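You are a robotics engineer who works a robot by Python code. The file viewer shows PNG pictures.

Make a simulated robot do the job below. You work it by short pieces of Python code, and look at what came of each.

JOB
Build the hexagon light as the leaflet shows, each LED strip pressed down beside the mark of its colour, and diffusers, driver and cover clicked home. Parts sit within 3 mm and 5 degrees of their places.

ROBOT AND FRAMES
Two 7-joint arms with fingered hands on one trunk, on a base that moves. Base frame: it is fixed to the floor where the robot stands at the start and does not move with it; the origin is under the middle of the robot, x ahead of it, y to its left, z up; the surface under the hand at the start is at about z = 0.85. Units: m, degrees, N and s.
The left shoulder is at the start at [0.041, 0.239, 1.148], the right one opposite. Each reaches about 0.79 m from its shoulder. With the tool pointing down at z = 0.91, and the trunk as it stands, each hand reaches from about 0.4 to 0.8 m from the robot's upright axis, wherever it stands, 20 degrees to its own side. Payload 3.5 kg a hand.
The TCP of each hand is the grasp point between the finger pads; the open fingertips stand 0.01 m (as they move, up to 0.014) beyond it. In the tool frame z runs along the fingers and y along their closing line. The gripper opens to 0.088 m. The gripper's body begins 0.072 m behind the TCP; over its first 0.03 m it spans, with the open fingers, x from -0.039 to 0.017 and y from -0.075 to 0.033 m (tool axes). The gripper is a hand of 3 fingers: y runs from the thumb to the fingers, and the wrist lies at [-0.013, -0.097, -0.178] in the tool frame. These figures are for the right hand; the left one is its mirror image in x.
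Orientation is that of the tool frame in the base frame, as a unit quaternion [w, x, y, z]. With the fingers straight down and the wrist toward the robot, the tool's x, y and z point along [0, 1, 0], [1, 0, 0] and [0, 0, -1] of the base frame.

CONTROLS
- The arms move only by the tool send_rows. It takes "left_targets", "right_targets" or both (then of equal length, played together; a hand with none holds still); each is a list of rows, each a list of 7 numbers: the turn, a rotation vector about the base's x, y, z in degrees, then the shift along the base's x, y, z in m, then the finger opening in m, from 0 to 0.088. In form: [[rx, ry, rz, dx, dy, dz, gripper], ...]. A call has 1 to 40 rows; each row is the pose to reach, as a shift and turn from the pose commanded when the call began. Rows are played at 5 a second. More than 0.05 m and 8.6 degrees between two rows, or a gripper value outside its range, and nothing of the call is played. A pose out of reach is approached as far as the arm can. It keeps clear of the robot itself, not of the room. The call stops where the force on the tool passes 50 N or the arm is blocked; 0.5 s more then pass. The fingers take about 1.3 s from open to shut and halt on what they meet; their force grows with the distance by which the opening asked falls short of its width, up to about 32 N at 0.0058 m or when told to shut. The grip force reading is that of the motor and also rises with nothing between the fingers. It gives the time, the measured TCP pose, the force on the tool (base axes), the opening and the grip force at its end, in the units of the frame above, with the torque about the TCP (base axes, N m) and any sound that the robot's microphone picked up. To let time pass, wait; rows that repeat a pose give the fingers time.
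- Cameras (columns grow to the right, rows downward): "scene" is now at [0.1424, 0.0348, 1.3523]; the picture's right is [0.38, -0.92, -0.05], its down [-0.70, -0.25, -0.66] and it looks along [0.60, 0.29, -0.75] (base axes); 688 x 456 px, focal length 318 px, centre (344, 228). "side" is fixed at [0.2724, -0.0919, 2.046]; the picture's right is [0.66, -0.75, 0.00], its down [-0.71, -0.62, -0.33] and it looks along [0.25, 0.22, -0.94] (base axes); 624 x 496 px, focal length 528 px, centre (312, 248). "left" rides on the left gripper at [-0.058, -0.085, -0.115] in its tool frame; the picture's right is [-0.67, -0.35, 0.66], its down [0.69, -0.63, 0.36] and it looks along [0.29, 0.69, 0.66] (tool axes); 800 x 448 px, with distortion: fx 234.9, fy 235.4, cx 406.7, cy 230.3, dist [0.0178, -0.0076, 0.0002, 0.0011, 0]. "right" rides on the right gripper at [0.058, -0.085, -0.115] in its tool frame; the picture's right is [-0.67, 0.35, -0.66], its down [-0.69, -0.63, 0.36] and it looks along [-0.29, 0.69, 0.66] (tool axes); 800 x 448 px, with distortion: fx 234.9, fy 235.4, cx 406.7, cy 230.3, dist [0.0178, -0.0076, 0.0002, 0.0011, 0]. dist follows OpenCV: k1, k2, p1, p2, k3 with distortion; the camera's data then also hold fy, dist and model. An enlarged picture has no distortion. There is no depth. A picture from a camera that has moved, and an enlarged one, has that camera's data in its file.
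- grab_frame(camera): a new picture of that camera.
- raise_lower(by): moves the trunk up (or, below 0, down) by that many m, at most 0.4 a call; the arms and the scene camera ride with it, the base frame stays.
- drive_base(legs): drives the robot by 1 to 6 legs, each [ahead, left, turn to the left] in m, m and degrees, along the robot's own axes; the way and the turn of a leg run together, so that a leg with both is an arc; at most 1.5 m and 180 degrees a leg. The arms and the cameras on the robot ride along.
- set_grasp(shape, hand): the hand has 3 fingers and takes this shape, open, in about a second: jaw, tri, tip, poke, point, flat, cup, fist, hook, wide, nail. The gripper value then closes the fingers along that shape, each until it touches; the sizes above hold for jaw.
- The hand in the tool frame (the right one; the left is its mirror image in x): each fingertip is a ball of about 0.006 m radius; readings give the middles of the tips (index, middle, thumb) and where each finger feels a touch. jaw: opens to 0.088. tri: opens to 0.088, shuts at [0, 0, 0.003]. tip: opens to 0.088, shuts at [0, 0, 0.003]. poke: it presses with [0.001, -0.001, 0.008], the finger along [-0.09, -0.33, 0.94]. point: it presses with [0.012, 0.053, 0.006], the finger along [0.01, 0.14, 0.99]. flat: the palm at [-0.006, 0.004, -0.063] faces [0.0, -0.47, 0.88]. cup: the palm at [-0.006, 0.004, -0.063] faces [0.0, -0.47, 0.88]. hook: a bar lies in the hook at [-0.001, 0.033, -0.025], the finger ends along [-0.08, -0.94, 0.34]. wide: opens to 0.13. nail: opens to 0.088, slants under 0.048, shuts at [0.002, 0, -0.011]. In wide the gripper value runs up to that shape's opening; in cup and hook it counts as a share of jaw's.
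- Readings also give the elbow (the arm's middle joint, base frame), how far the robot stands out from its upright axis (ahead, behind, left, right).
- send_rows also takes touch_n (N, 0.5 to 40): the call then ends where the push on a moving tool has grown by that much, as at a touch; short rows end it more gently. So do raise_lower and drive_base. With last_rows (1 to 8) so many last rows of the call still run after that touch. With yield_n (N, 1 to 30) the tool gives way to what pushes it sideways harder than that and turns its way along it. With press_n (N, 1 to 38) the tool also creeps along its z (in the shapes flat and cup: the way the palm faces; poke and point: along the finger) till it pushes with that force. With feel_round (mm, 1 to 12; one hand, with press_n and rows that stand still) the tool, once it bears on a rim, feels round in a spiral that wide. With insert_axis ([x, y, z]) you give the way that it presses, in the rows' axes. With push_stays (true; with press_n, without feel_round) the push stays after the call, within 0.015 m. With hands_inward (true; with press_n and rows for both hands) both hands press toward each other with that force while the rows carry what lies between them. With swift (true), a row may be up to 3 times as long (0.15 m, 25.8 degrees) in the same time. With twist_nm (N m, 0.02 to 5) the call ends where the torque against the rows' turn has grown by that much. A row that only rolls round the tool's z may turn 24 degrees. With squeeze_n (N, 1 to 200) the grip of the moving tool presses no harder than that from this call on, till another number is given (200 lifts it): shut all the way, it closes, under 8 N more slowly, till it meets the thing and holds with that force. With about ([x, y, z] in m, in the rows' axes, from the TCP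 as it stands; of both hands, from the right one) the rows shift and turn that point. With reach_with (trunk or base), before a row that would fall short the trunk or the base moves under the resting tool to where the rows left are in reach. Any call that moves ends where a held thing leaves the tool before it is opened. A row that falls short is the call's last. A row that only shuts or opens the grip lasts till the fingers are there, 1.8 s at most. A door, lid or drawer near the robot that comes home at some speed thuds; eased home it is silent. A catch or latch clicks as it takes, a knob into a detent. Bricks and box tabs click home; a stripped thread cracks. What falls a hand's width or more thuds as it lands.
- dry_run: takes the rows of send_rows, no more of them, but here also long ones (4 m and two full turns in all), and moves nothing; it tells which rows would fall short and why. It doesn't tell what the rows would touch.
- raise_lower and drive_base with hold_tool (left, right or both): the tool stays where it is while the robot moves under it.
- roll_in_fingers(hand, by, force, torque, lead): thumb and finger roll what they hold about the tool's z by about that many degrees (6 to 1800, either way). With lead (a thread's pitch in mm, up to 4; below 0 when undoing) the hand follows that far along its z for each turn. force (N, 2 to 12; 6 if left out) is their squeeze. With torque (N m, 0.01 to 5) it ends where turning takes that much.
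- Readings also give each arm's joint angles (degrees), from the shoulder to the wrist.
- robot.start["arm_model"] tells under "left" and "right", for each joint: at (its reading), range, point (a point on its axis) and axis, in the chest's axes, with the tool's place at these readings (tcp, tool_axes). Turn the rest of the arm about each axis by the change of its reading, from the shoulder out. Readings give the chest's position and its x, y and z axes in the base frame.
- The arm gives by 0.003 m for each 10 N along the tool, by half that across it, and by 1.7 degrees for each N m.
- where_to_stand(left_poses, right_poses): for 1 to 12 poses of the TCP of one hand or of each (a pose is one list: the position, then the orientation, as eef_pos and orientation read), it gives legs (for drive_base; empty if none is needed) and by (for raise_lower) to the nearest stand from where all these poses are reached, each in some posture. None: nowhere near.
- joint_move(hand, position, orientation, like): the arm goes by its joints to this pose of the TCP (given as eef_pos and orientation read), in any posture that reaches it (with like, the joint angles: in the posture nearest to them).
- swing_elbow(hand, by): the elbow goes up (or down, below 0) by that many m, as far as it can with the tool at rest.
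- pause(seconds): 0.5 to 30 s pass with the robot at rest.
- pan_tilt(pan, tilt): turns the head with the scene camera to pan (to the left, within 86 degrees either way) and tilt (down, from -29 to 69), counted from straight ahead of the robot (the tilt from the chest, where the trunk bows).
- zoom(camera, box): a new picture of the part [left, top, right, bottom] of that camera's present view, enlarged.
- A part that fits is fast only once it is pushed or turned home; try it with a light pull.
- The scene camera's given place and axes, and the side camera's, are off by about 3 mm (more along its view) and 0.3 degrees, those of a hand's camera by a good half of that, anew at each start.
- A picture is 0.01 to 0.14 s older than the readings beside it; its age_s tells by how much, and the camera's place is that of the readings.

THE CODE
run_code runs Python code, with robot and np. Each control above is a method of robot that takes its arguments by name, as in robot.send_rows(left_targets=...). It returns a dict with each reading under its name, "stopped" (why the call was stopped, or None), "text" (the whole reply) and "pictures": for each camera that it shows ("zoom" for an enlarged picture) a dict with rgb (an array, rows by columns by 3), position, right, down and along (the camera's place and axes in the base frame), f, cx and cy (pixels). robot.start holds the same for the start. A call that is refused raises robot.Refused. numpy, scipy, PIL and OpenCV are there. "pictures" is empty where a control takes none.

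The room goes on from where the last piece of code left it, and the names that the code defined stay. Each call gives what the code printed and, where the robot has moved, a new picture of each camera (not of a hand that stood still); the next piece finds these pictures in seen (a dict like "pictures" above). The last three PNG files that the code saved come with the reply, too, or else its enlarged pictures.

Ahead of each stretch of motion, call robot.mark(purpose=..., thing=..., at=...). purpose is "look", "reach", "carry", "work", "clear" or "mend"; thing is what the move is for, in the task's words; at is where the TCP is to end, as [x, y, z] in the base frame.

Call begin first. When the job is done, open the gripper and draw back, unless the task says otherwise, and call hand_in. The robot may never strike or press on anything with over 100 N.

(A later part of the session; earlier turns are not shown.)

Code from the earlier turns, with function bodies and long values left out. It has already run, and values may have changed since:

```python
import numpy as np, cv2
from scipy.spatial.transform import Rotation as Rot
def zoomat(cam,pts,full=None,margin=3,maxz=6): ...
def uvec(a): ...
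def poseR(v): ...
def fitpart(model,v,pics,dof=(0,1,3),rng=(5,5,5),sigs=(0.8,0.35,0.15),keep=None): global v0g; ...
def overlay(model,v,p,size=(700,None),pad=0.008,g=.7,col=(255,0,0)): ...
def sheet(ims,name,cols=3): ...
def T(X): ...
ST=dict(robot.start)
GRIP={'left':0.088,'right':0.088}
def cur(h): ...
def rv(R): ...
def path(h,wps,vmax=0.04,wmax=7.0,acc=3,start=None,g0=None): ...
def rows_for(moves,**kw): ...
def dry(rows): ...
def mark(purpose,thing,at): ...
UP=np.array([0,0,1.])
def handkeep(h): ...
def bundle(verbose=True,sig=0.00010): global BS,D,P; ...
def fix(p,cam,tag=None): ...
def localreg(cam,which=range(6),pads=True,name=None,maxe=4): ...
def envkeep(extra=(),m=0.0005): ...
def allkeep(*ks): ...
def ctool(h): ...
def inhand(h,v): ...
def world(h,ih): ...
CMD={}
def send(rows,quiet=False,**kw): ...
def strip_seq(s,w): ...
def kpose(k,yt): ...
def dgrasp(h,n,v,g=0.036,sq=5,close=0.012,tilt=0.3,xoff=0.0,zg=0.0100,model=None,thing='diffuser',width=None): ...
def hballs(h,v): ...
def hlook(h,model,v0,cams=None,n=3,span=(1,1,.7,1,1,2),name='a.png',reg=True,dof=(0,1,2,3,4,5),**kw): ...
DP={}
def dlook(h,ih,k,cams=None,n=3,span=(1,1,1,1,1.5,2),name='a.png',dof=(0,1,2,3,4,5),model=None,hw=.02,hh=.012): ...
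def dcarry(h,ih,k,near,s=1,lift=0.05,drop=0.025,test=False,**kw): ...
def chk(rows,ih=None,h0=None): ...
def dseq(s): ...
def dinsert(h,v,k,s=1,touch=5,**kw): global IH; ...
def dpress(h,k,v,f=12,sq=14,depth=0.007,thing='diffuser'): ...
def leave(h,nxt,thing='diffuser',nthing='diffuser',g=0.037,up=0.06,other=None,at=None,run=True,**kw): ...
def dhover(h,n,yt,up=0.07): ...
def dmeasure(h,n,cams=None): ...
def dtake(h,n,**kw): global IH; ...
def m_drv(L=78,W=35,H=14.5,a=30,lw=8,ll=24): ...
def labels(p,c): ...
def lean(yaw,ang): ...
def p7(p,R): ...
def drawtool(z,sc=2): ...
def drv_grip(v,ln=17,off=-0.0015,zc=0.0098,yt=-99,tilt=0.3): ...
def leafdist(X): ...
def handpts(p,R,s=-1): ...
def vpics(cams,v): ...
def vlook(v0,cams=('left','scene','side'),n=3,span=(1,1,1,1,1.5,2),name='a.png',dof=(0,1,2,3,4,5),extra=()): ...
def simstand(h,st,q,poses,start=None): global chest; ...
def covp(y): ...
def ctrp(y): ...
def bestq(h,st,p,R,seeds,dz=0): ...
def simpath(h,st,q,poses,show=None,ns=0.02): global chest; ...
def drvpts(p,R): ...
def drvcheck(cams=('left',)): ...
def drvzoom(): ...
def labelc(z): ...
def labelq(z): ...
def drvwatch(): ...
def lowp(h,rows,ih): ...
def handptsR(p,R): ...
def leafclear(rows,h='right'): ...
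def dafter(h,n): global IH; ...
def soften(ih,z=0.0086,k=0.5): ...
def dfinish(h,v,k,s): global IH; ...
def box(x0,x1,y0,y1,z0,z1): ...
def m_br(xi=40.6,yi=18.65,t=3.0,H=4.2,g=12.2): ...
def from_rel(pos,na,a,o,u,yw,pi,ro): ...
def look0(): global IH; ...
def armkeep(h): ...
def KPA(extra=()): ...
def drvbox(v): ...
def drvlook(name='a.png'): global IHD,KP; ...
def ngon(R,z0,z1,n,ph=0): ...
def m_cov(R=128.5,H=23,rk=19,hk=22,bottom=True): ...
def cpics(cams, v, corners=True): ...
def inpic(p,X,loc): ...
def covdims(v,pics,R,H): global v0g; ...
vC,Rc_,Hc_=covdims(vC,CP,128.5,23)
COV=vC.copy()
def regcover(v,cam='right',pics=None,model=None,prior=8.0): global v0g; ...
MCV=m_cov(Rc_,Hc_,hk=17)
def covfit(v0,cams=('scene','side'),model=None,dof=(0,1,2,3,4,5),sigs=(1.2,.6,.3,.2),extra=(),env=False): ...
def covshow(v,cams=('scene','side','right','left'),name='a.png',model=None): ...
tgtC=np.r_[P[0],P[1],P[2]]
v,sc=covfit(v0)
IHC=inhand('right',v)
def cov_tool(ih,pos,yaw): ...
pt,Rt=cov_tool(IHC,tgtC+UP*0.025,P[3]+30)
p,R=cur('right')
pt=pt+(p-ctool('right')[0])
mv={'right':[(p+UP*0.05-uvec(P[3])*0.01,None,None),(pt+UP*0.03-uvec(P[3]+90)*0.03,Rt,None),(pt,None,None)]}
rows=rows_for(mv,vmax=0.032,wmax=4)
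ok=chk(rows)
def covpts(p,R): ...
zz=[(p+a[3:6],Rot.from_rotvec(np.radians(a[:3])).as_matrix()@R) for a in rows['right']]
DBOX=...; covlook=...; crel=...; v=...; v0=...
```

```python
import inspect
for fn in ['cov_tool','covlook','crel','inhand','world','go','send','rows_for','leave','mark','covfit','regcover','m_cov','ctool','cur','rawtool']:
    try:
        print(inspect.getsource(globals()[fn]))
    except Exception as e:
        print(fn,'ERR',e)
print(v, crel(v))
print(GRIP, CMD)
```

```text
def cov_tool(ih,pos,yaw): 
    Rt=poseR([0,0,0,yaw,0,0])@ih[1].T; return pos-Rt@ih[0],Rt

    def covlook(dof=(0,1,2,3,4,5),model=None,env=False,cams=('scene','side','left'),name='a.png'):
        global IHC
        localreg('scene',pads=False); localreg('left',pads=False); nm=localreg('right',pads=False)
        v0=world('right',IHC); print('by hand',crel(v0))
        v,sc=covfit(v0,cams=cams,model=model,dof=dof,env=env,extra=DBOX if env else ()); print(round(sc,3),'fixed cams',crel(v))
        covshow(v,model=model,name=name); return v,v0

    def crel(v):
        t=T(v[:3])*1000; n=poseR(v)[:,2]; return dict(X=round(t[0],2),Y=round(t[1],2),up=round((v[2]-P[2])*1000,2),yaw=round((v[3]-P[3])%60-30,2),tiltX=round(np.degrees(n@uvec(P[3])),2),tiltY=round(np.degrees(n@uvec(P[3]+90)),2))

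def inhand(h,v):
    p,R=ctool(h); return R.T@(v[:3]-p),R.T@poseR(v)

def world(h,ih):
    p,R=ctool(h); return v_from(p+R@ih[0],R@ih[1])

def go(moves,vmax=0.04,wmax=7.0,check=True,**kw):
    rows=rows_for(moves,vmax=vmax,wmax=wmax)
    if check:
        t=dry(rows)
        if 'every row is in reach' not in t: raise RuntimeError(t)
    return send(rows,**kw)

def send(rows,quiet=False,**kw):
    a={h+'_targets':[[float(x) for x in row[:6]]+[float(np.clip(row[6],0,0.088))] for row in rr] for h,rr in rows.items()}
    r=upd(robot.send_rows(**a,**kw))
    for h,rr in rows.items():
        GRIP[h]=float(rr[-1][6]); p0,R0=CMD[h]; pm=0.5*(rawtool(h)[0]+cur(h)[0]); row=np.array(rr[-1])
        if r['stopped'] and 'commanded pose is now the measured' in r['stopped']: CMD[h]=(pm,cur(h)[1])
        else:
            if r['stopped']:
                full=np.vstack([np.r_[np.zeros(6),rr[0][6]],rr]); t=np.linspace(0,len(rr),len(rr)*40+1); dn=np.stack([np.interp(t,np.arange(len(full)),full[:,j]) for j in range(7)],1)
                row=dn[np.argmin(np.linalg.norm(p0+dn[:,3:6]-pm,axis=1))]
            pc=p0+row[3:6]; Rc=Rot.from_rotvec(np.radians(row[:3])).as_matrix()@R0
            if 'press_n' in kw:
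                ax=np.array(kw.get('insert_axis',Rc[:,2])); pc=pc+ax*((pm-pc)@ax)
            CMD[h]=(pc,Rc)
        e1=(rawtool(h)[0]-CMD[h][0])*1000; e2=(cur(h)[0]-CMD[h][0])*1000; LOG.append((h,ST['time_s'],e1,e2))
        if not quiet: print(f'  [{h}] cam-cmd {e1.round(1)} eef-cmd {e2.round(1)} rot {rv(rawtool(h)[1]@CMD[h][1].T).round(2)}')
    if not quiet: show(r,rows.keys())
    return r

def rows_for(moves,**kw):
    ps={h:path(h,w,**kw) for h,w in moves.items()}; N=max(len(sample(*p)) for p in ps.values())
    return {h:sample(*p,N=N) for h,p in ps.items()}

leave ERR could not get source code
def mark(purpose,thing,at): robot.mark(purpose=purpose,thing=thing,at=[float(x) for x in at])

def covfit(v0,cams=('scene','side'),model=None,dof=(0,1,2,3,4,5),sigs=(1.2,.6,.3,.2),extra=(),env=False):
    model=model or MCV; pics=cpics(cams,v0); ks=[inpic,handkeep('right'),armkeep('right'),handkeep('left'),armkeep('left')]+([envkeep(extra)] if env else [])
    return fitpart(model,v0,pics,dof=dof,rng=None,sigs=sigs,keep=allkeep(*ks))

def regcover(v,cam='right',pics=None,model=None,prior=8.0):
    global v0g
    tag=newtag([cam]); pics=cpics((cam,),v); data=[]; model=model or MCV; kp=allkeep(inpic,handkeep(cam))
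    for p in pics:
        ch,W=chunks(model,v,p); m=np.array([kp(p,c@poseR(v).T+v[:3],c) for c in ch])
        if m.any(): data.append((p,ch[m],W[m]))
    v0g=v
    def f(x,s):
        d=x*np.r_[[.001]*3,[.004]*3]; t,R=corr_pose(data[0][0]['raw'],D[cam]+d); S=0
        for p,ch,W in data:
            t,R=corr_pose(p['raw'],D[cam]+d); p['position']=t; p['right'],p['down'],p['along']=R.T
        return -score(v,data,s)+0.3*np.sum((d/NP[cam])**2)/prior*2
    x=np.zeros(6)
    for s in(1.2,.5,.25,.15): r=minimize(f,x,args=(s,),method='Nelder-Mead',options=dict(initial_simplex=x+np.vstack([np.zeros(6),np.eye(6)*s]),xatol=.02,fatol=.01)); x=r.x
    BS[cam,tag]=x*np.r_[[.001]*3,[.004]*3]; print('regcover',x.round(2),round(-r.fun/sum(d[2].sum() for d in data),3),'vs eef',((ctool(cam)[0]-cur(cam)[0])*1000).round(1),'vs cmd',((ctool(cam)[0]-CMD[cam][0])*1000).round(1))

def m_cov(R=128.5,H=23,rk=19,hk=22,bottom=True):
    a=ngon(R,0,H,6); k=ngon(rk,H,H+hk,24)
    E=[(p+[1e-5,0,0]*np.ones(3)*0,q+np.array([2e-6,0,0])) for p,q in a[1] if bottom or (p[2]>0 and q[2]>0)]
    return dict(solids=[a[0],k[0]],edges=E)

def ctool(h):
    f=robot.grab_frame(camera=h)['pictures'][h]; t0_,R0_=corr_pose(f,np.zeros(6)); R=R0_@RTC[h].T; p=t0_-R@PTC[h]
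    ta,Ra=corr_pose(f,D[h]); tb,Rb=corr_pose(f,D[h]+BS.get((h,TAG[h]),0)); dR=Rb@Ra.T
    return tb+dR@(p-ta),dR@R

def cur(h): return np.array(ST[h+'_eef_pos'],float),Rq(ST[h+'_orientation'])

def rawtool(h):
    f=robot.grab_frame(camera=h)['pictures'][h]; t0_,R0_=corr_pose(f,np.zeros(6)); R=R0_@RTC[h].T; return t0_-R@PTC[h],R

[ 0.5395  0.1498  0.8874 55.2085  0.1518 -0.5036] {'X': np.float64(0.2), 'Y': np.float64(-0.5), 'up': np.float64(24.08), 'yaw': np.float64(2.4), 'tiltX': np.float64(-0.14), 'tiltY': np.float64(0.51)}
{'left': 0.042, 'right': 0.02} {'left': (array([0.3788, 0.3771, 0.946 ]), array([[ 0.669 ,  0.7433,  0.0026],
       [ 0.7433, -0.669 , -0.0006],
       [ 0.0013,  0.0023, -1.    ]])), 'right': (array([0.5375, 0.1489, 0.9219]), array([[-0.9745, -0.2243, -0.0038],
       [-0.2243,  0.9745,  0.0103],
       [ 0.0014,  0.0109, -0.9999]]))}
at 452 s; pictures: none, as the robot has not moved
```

```python
IHC=inhand('right',v)
v,v0=covlook()
print(ST.keys())
print({k:ST[k] for k in ST if 'right' in k and k!='right_joints'})
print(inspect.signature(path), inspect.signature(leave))
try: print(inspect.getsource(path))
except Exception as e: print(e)
```

```text
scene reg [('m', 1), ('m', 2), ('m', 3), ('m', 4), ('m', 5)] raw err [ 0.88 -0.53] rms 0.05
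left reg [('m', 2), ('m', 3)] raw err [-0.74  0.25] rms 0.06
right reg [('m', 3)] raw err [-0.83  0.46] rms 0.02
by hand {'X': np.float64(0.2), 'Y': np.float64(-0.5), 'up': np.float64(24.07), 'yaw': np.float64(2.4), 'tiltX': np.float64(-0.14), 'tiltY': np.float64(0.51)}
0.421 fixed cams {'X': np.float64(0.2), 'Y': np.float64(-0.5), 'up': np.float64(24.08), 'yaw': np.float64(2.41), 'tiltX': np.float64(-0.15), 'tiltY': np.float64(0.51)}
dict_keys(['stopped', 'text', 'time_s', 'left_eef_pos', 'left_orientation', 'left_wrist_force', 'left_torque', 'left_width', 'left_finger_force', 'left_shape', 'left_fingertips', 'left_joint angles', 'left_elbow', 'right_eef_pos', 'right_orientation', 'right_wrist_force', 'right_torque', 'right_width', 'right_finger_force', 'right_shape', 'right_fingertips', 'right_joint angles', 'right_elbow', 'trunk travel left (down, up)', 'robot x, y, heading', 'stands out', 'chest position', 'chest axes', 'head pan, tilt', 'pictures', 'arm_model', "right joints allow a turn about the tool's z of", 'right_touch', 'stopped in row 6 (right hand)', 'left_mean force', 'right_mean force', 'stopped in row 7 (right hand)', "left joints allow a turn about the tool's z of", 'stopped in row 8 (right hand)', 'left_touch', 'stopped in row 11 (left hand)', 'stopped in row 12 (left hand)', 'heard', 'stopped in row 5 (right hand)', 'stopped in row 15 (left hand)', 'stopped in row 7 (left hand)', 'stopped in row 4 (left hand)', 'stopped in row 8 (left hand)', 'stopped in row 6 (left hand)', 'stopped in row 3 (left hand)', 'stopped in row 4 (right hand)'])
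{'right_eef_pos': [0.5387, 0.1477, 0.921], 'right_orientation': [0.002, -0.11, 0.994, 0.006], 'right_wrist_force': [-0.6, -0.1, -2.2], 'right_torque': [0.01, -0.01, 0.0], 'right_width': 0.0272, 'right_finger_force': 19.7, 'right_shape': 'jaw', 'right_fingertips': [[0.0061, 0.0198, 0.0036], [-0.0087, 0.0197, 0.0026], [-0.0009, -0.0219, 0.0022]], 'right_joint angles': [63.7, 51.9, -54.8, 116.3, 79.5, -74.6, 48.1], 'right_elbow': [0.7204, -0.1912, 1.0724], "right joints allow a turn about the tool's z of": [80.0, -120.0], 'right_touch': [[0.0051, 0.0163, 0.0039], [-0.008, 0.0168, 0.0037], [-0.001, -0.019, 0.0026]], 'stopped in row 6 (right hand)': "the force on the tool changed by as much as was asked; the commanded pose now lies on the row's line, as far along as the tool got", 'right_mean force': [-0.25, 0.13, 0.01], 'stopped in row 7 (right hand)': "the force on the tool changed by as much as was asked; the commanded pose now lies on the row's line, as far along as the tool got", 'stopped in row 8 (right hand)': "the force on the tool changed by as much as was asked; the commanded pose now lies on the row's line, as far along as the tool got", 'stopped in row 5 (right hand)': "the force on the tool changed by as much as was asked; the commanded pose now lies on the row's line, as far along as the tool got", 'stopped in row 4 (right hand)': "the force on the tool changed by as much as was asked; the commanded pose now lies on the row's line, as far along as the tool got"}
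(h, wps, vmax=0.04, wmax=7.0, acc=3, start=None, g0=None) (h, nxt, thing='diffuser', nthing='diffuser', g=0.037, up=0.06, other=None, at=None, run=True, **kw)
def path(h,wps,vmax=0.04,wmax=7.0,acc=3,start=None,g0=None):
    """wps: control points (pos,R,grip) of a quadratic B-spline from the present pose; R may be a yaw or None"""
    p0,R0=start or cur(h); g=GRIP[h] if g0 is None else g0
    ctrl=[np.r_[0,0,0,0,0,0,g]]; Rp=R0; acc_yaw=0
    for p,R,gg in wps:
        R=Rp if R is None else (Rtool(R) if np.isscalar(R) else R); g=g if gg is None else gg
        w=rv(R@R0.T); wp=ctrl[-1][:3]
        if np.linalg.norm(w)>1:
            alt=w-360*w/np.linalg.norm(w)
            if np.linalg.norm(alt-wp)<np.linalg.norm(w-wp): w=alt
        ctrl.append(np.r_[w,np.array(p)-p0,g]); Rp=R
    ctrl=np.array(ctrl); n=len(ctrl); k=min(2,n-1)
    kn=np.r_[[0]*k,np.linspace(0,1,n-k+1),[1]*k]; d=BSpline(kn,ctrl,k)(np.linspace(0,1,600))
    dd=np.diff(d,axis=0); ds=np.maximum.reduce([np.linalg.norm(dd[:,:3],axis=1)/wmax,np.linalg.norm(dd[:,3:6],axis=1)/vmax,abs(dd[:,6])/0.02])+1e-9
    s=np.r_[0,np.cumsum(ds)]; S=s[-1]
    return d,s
at 452 s; pictures: a.png
```

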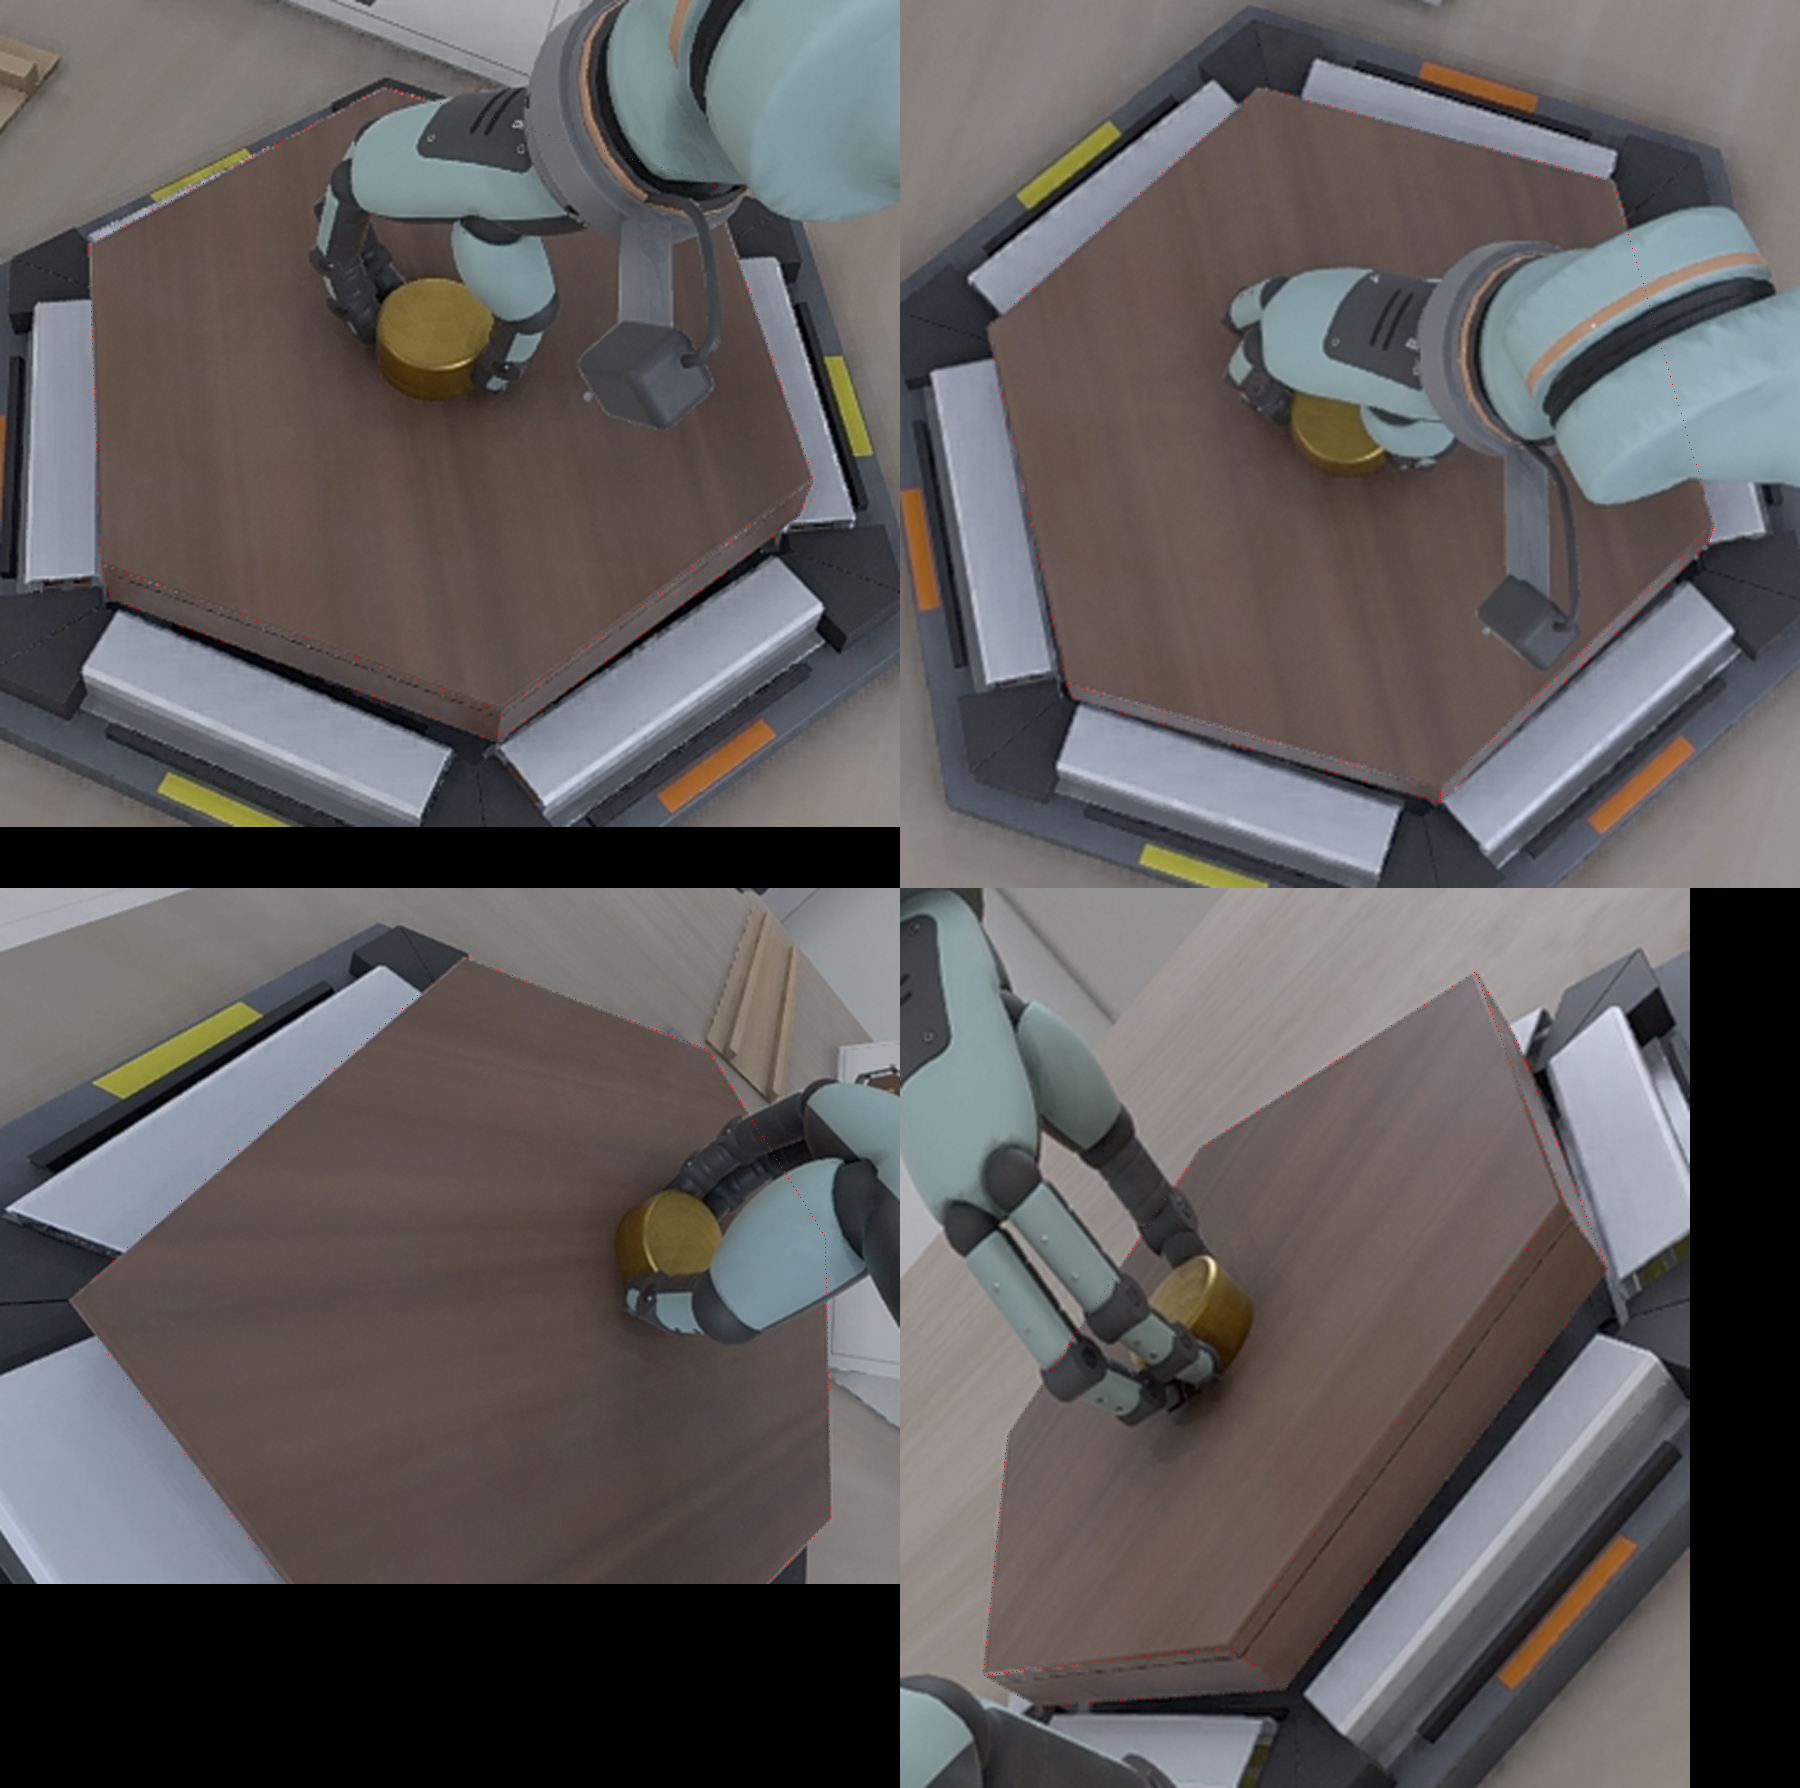

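```python
IHC=inhand('right',v)
def covrows(z,n,dxy=(0,0),dyaw=0):
    pt,Rt=cov_tool(IHC,tgtC+UP*z+uvec(P[3])*dxy[0]+uvec(P[3]+90)*dxy[1],P[3]+30+dyaw); p,R=ctool('right')
    w=rv(Rt@R.T); d=pt-p; print('turn',w.round(2),'shift',(d*1000).round(2))
    s=np.arange(1,n+1)/n; s=s*s*(3-2*s)
    return pt,{'right':np.array([np.r_[w*k,d*k,GRIP['right']] for k in s])}
pt,rows=covrows(0.0205,4)
print(dry(rows))
mark('carry','cover',pt)
r=send(rows,touch_n=4)
v,v0=covlook()
```

```text
turn [ 0.42  0.32 -2.41] shift [-0.18  0.24 -3.57]
every row is in reach
right fingertips at the last pose, as now bent (base frame): [[0.529, 0.168, 0.914], [0.544, 0.17, 0.915], [0.543, 0.128, 0.915]]
  [right] cam-cmd [-1.4  0.9 -2.1] eef-cmd [ 0.6  0.8 -2. ] rot [ 0.03 -0.09  0.23]
right: t=453.2 p=[0.5379 0.15   0.9163] yaw=100.8 tilt=[0.9 0.2] F=[0.2, 0.8, -2.4] w=0.0271 f=19.7 q=[63, 52, -55, 117, 78, -75, 51] elbT=[ 0.03 -0.39  0.22]
  stopped:  {'right_touch': [[0.005, 0.017, 0.0041], [-0.0082, 0.0171, 0.0029], [-0.0003, -0.0189, 0.0036]]}
scene reg [('m', 1), ('m', 2), ('m', 3), ('m', 4), ('m', 5)] raw err [ 0.77 -0.55] rms 0.04
left reg [('m', 2), ('m', 3)] raw err [-0.68  0.2 ] rms 0.06
right reg [('m', 3)] raw err [0.49 0.38] rms 0.08
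by hand {'X': np.float64(-0.9), 'Y': np.float64(0.1), 'up': np.float64(19.95), 'yaw': np.float64(0.39), 'tiltX': np.float64(0.09), 'tiltY': np.float64(-0.05)}
0.409 fixed cams {'X': np.float64(-1.0), 'Y': np.float64(0.2), 'up': np.float64(20.23), 'yaw': np.float64(-1.2), 'tiltX': np.float64(0.38), 'tiltY': np.float64(-0.03)}
at 453 s; pictures: scene, right, side, a.png
```

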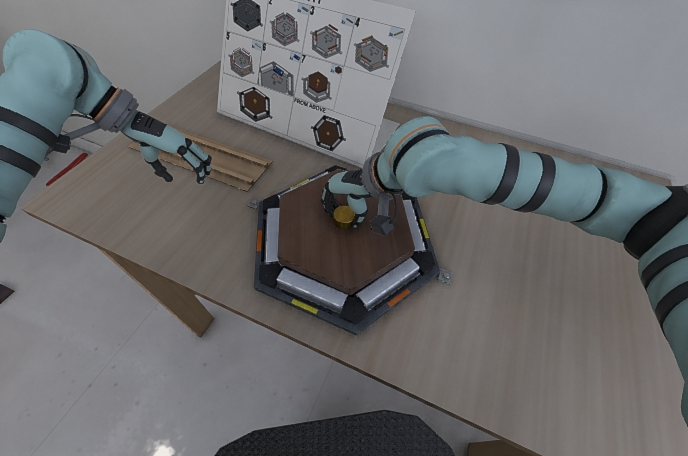

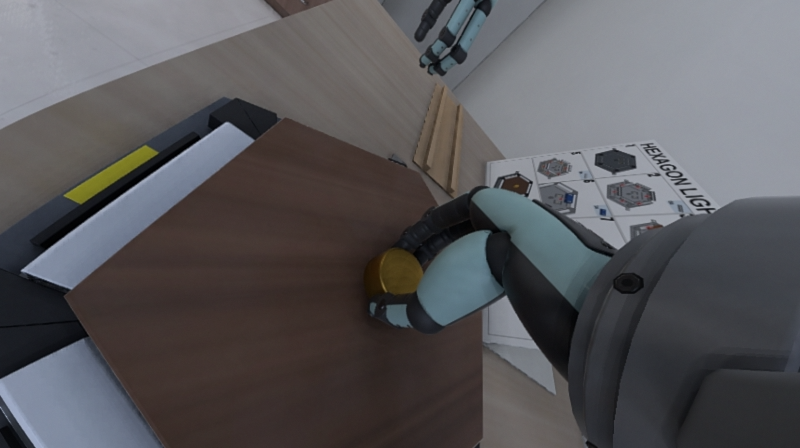

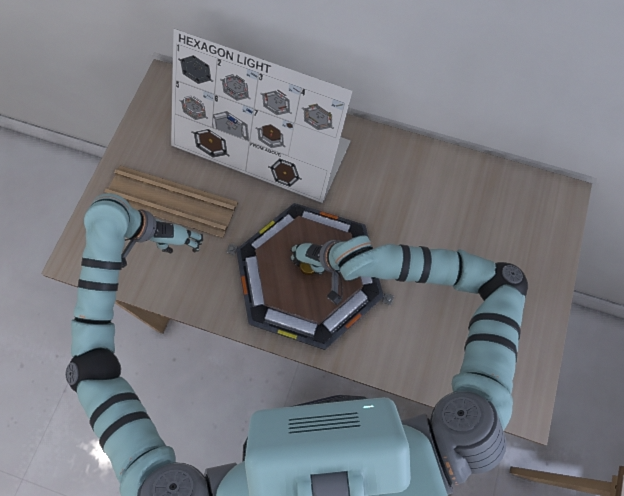

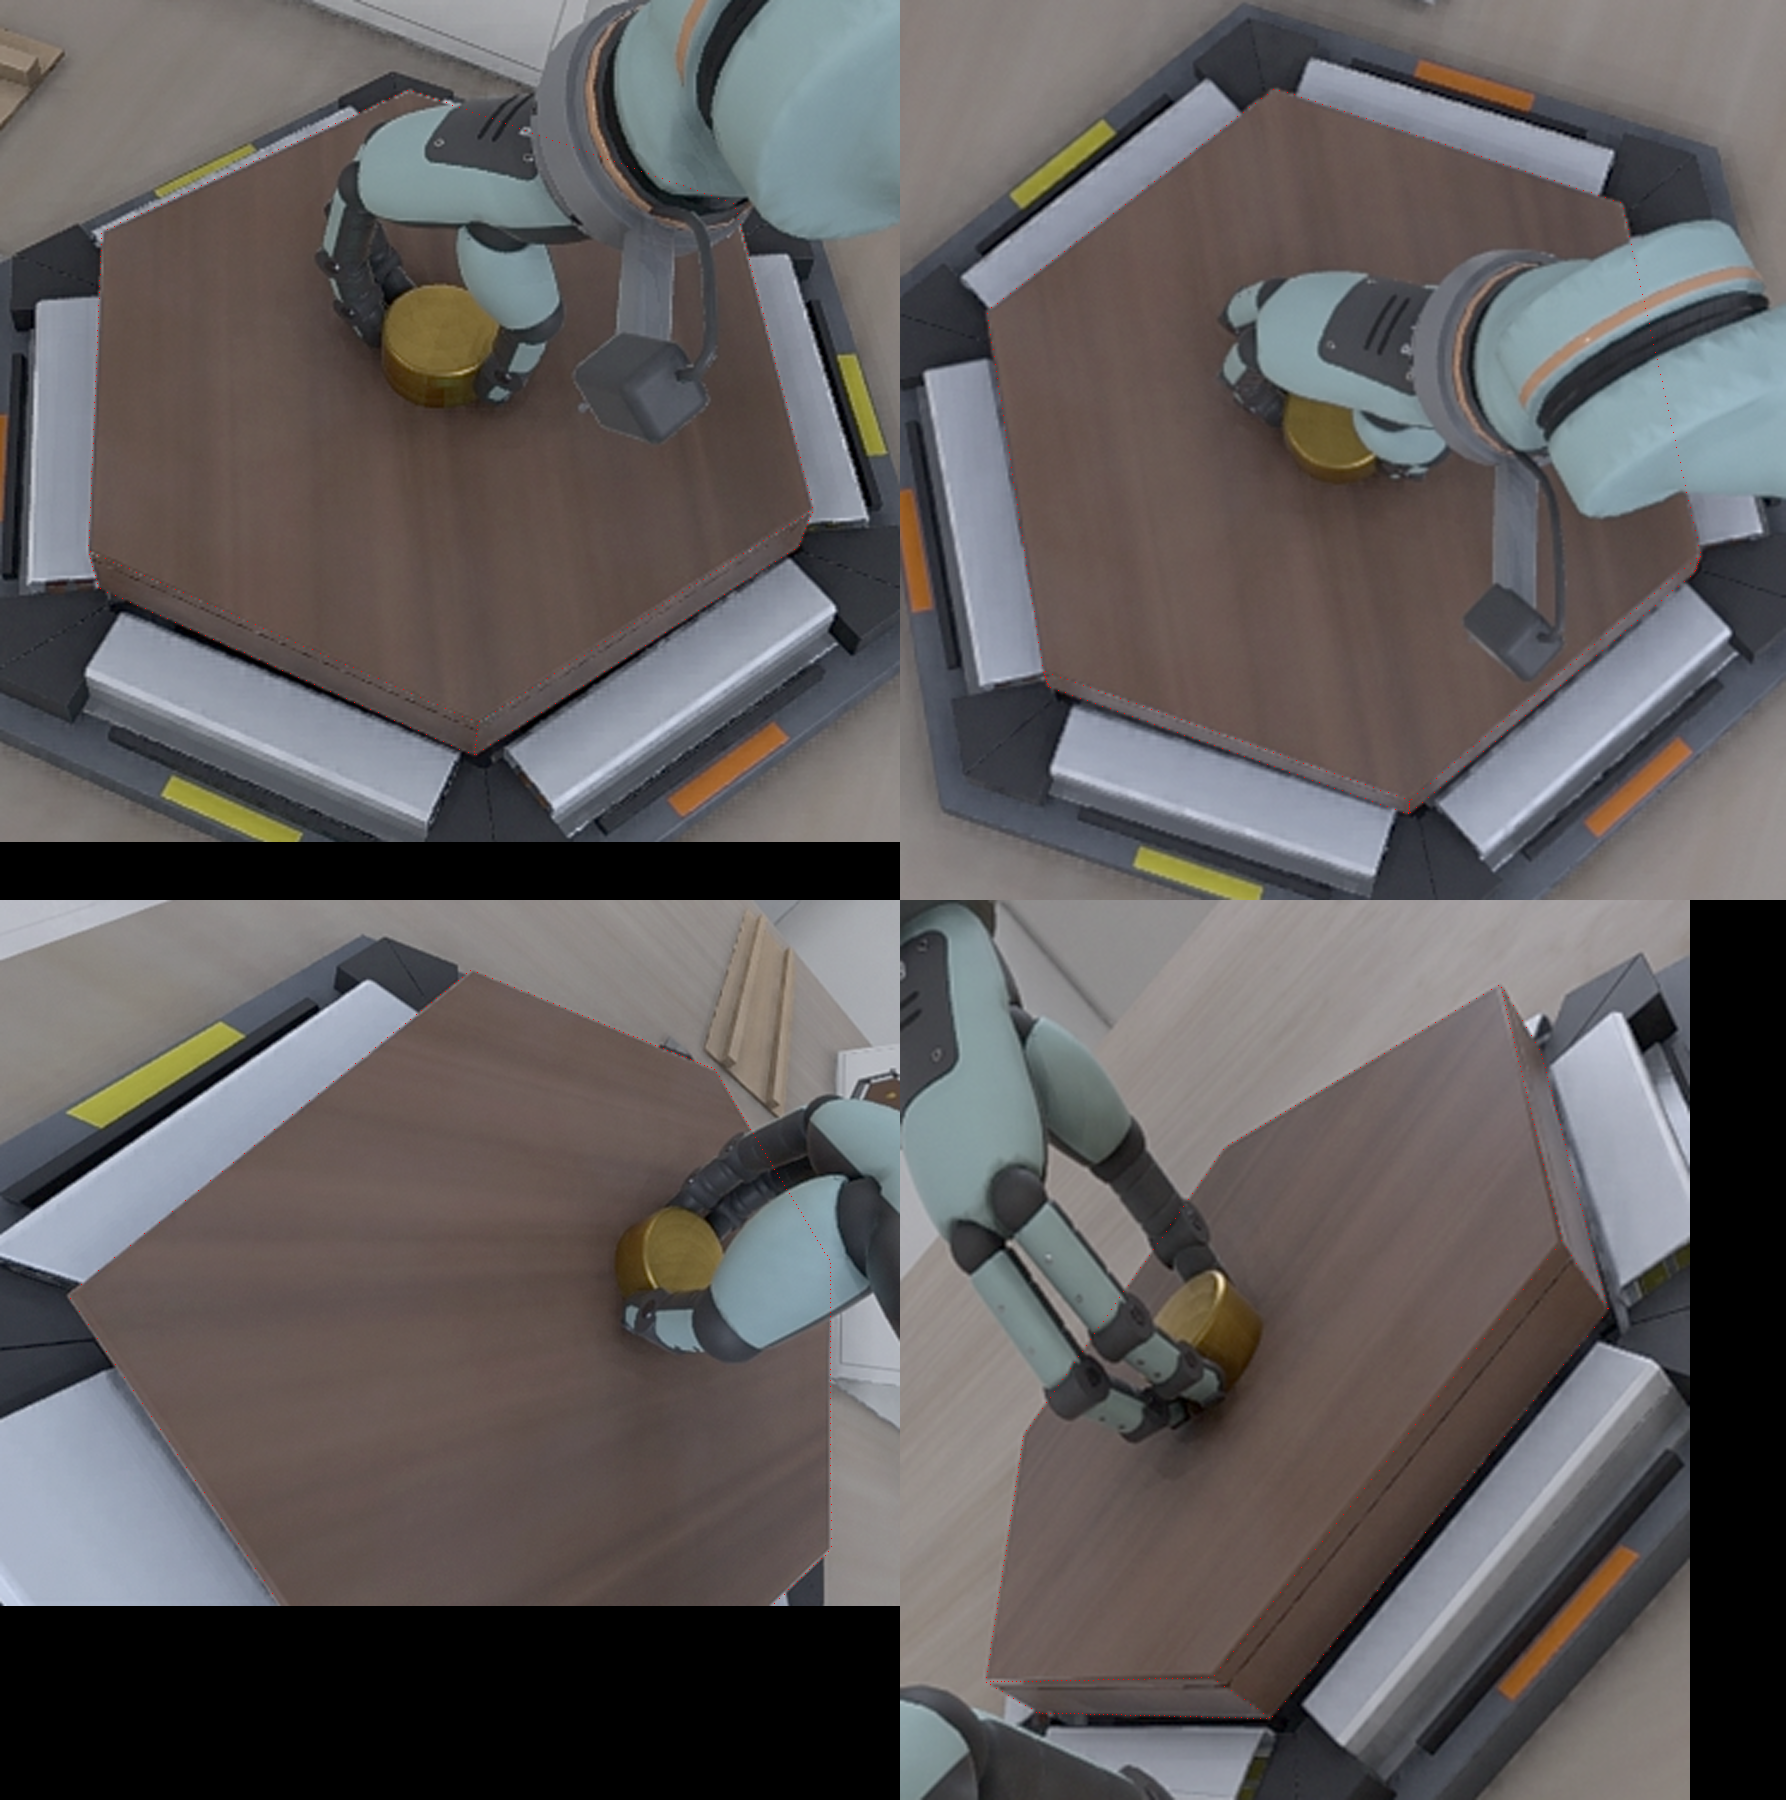

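```python
IHC=inhand('right',v)
v,v0=covlook()
print(ST['time_s'])
```

```text
scene reg [('m', 1), ('m', 2), ('m', 3), ('m', 4), ('m', 5)] raw err [ 0.77 -0.54] rms 0.05
left reg [('m', 2), ('m', 3)] raw err [-0.68  0.2 ] rms 0.06
right reg [('m', 3)] raw err [0.5  0.38] rms 0.08
by hand {'X': np.float64(-1.0), 'Y': np.float64(0.2), 'up': np.float64(20.23), 'yaw': np.float64(-1.2), 'tiltX': np.float64(0.38), 'tiltY': np.float64(-0.03)}
0.408 fixed cams {'X': np.float64(-1.0), 'Y': np.float64(0.2), 'up': np.float64(20.24), 'yaw': np.float64(-1.19), 'tiltX': np.float64(0.37), 'tiltY': np.float64(-0.01)}
453.2
at 453 s; pictures: a.png
```

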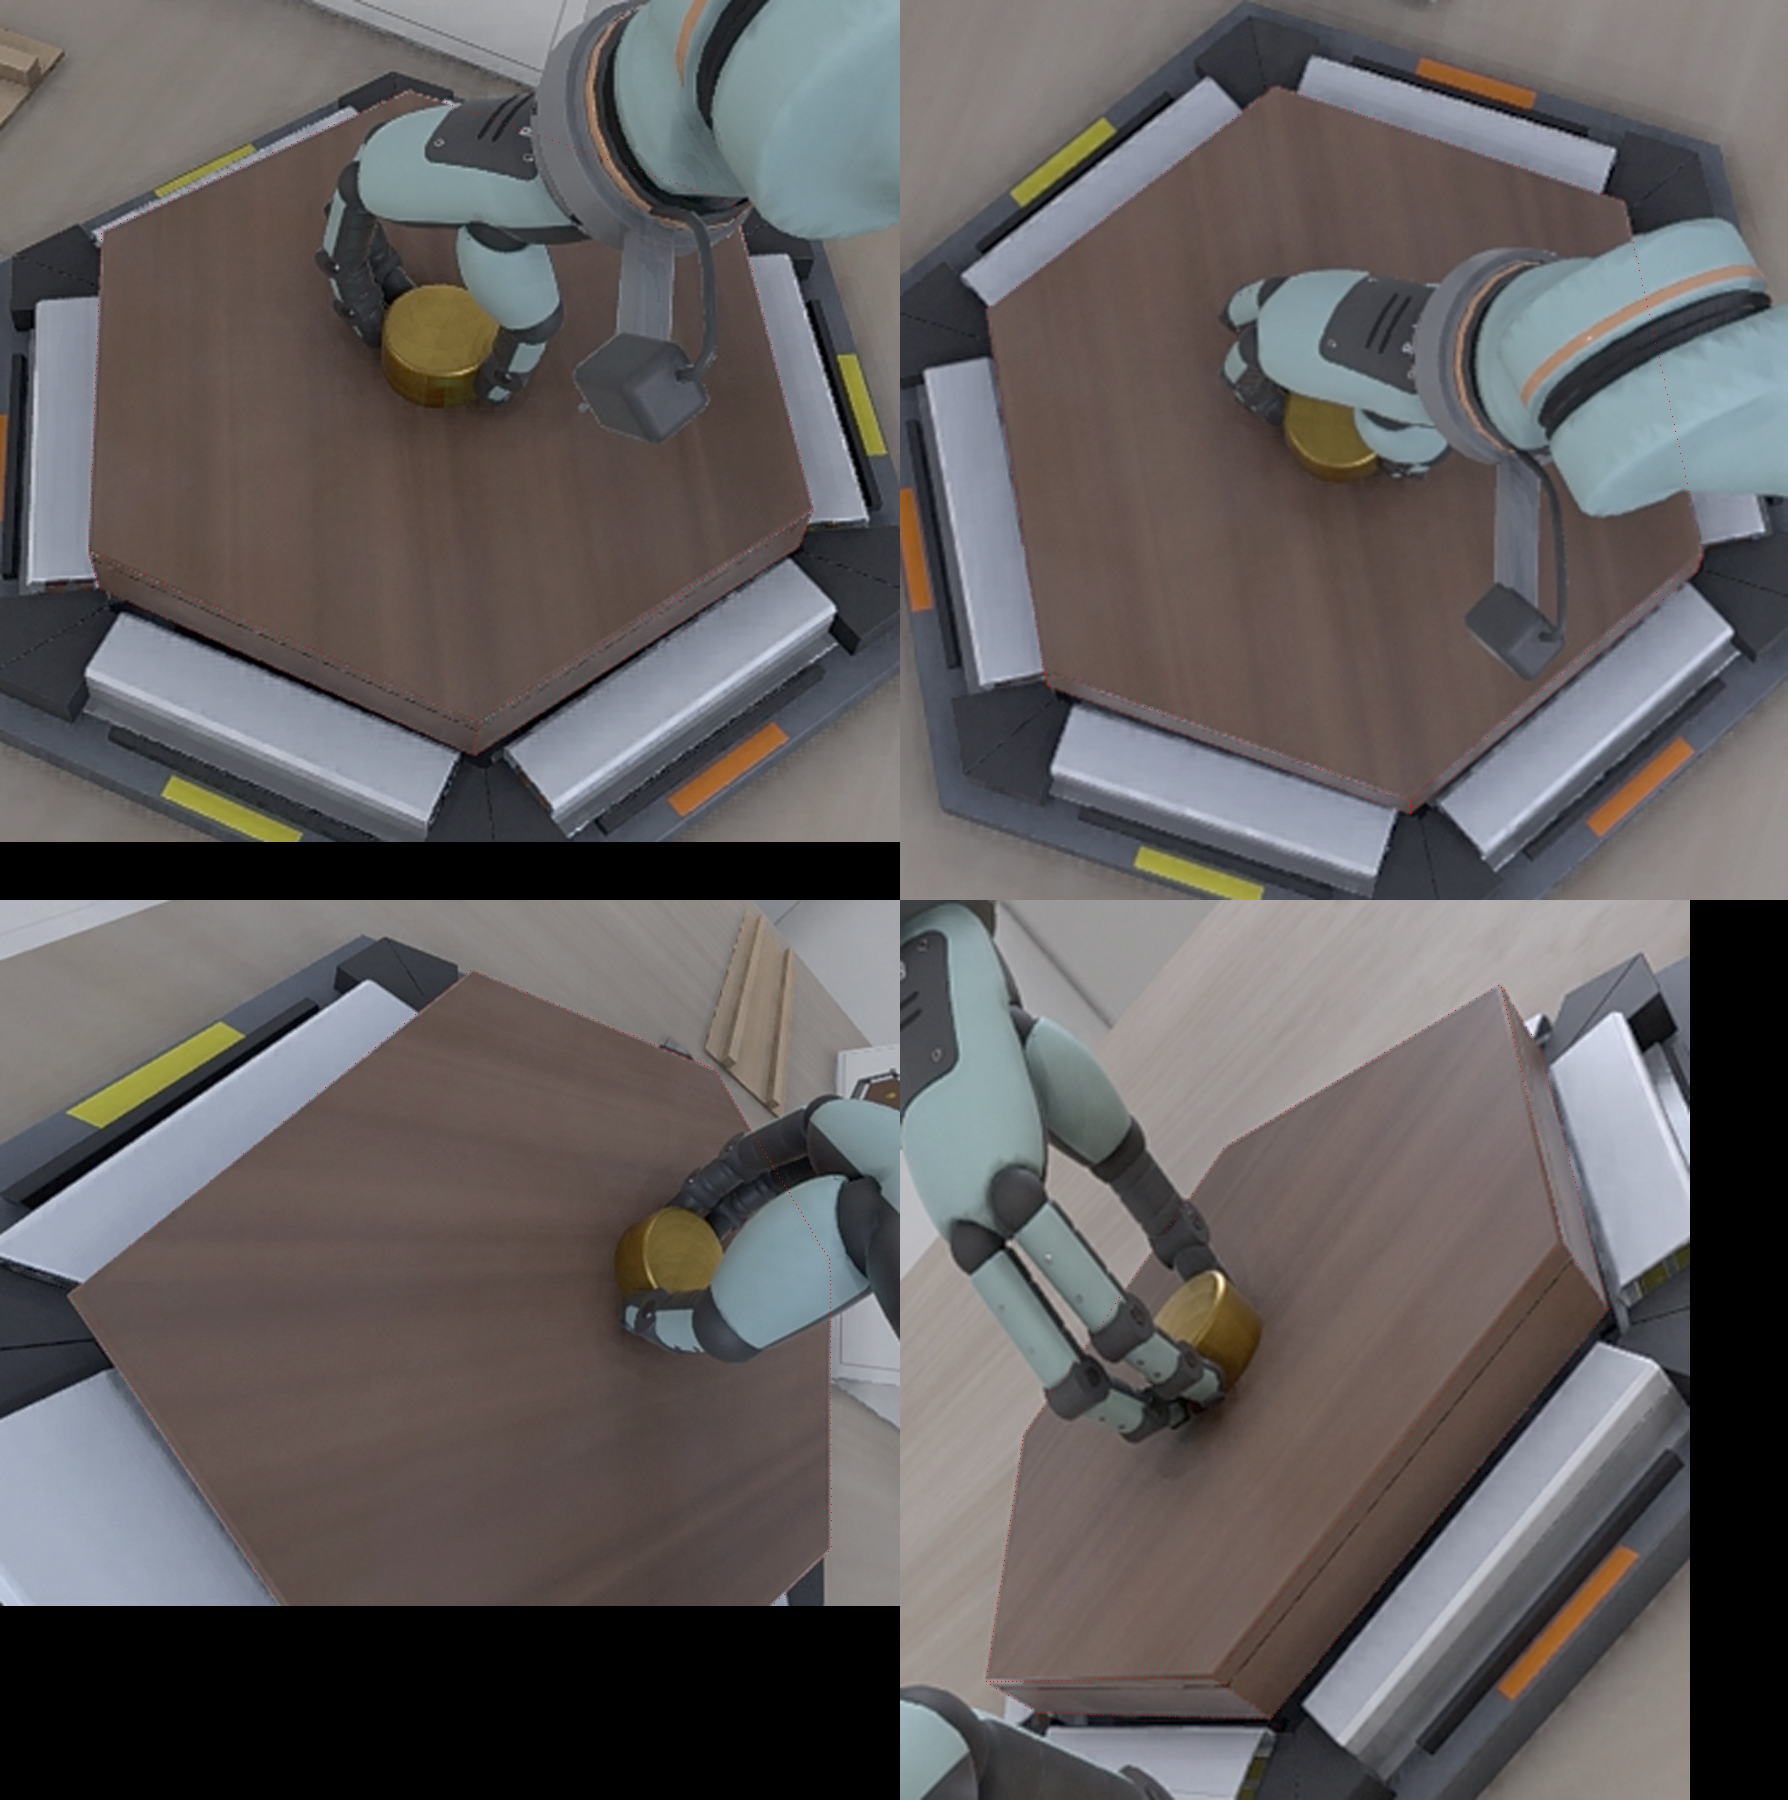

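```python
IHC=inhand('right',v)
pt,rows=covrows(0.0188,3,dyaw=-0.3)
rr=rows['right']; last=rr[-1]
more=[last+np.r_[0,0,0,0,0,-dz,0] for dz in (0.002,0.005,0.008,0.011,0.014,0.017,0.020,0.022)]
rows={'right':np.vstack([rr,more])}
print(dry(rows))
mark('carry','cover',pt-UP*0.0188)
r=send(rows,touch_n=5)
print(r.get('heard'),r['stopped'])
MTOP=m_cov(Rc_,Hc_,hk=17,bottom=False)
v,v0=covlook(model=MTOP)
```

```text
turn [ 0.13 -0.34  0.89] shift [ 0.78  0.11 -1.45]
every row is in reach
right fingertips at the last pose, as now bent (base frame): [[0.529, 0.168, 0.89], [0.545, 0.171, 0.891], [0.544, 0.128, 0.891]]
  [right] cam-cmd [-0.9  1.8  0.2] eef-cmd [ 0.4 -0.5 -0.1] rot [ 0.25 -0.19 -0.03]
right: t=455.9 p=[0.5385 0.1488 0.8987] yaw=101.4 tilt=[ 1.3 -0.1] F=[1.3, 1.1, -2.4] w=0.0271 f=19.7 q=[61, 51, -56, 116, 74, -73, 49] elbT=[ 0.03 -0.39  0.2 ]
  stopped: stopped in row 11 (right hand): the force on the tool changed by as much as was asked; the commanded pose now  {'right_touch': [[0.0053, 0.0174, 0.0039], [-0.0077, 0.0166, 0.0037], [0.0003, -0.0193, 0.0026]], 'heard': 'snap'}
snap stopped in row 11 (right hand): the force on the tool changed by as much as was asked; the commanded pose now lies on the row's line, as far along as the tool got
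scene reg [('m', 1), ('m', 2), ('m', 3), ('m', 4), ('m', 5)] raw err [ 0.92 -0.56] rms 0.05
left reg [('m', 2), ('m', 3)] raw err [-0.78  0.3 ] rms 0.06
right reg [('m', 3)] raw err [-0.7   0.28] rms 0.04
by hand {'X': np.float64(0.3), 'Y': np.float64(0.3), 'up': np.float64(2.51), 'yaw': np.float64(-0.55), 'tiltX': np.float64(-0.11), 'tiltY': np.float64(-0.05)}
0.363 fixed cams {'X': np.float64(-0.5), 'Y': np.float64(-0.2), 'up': np.float64(2.35), 'yaw': np.float64(-0.67), 'tiltX': np.float64(-0.25), 'tiltY': np.float64(-0.02)}
at 456 s; pictures: scene, right, side, a.png
```

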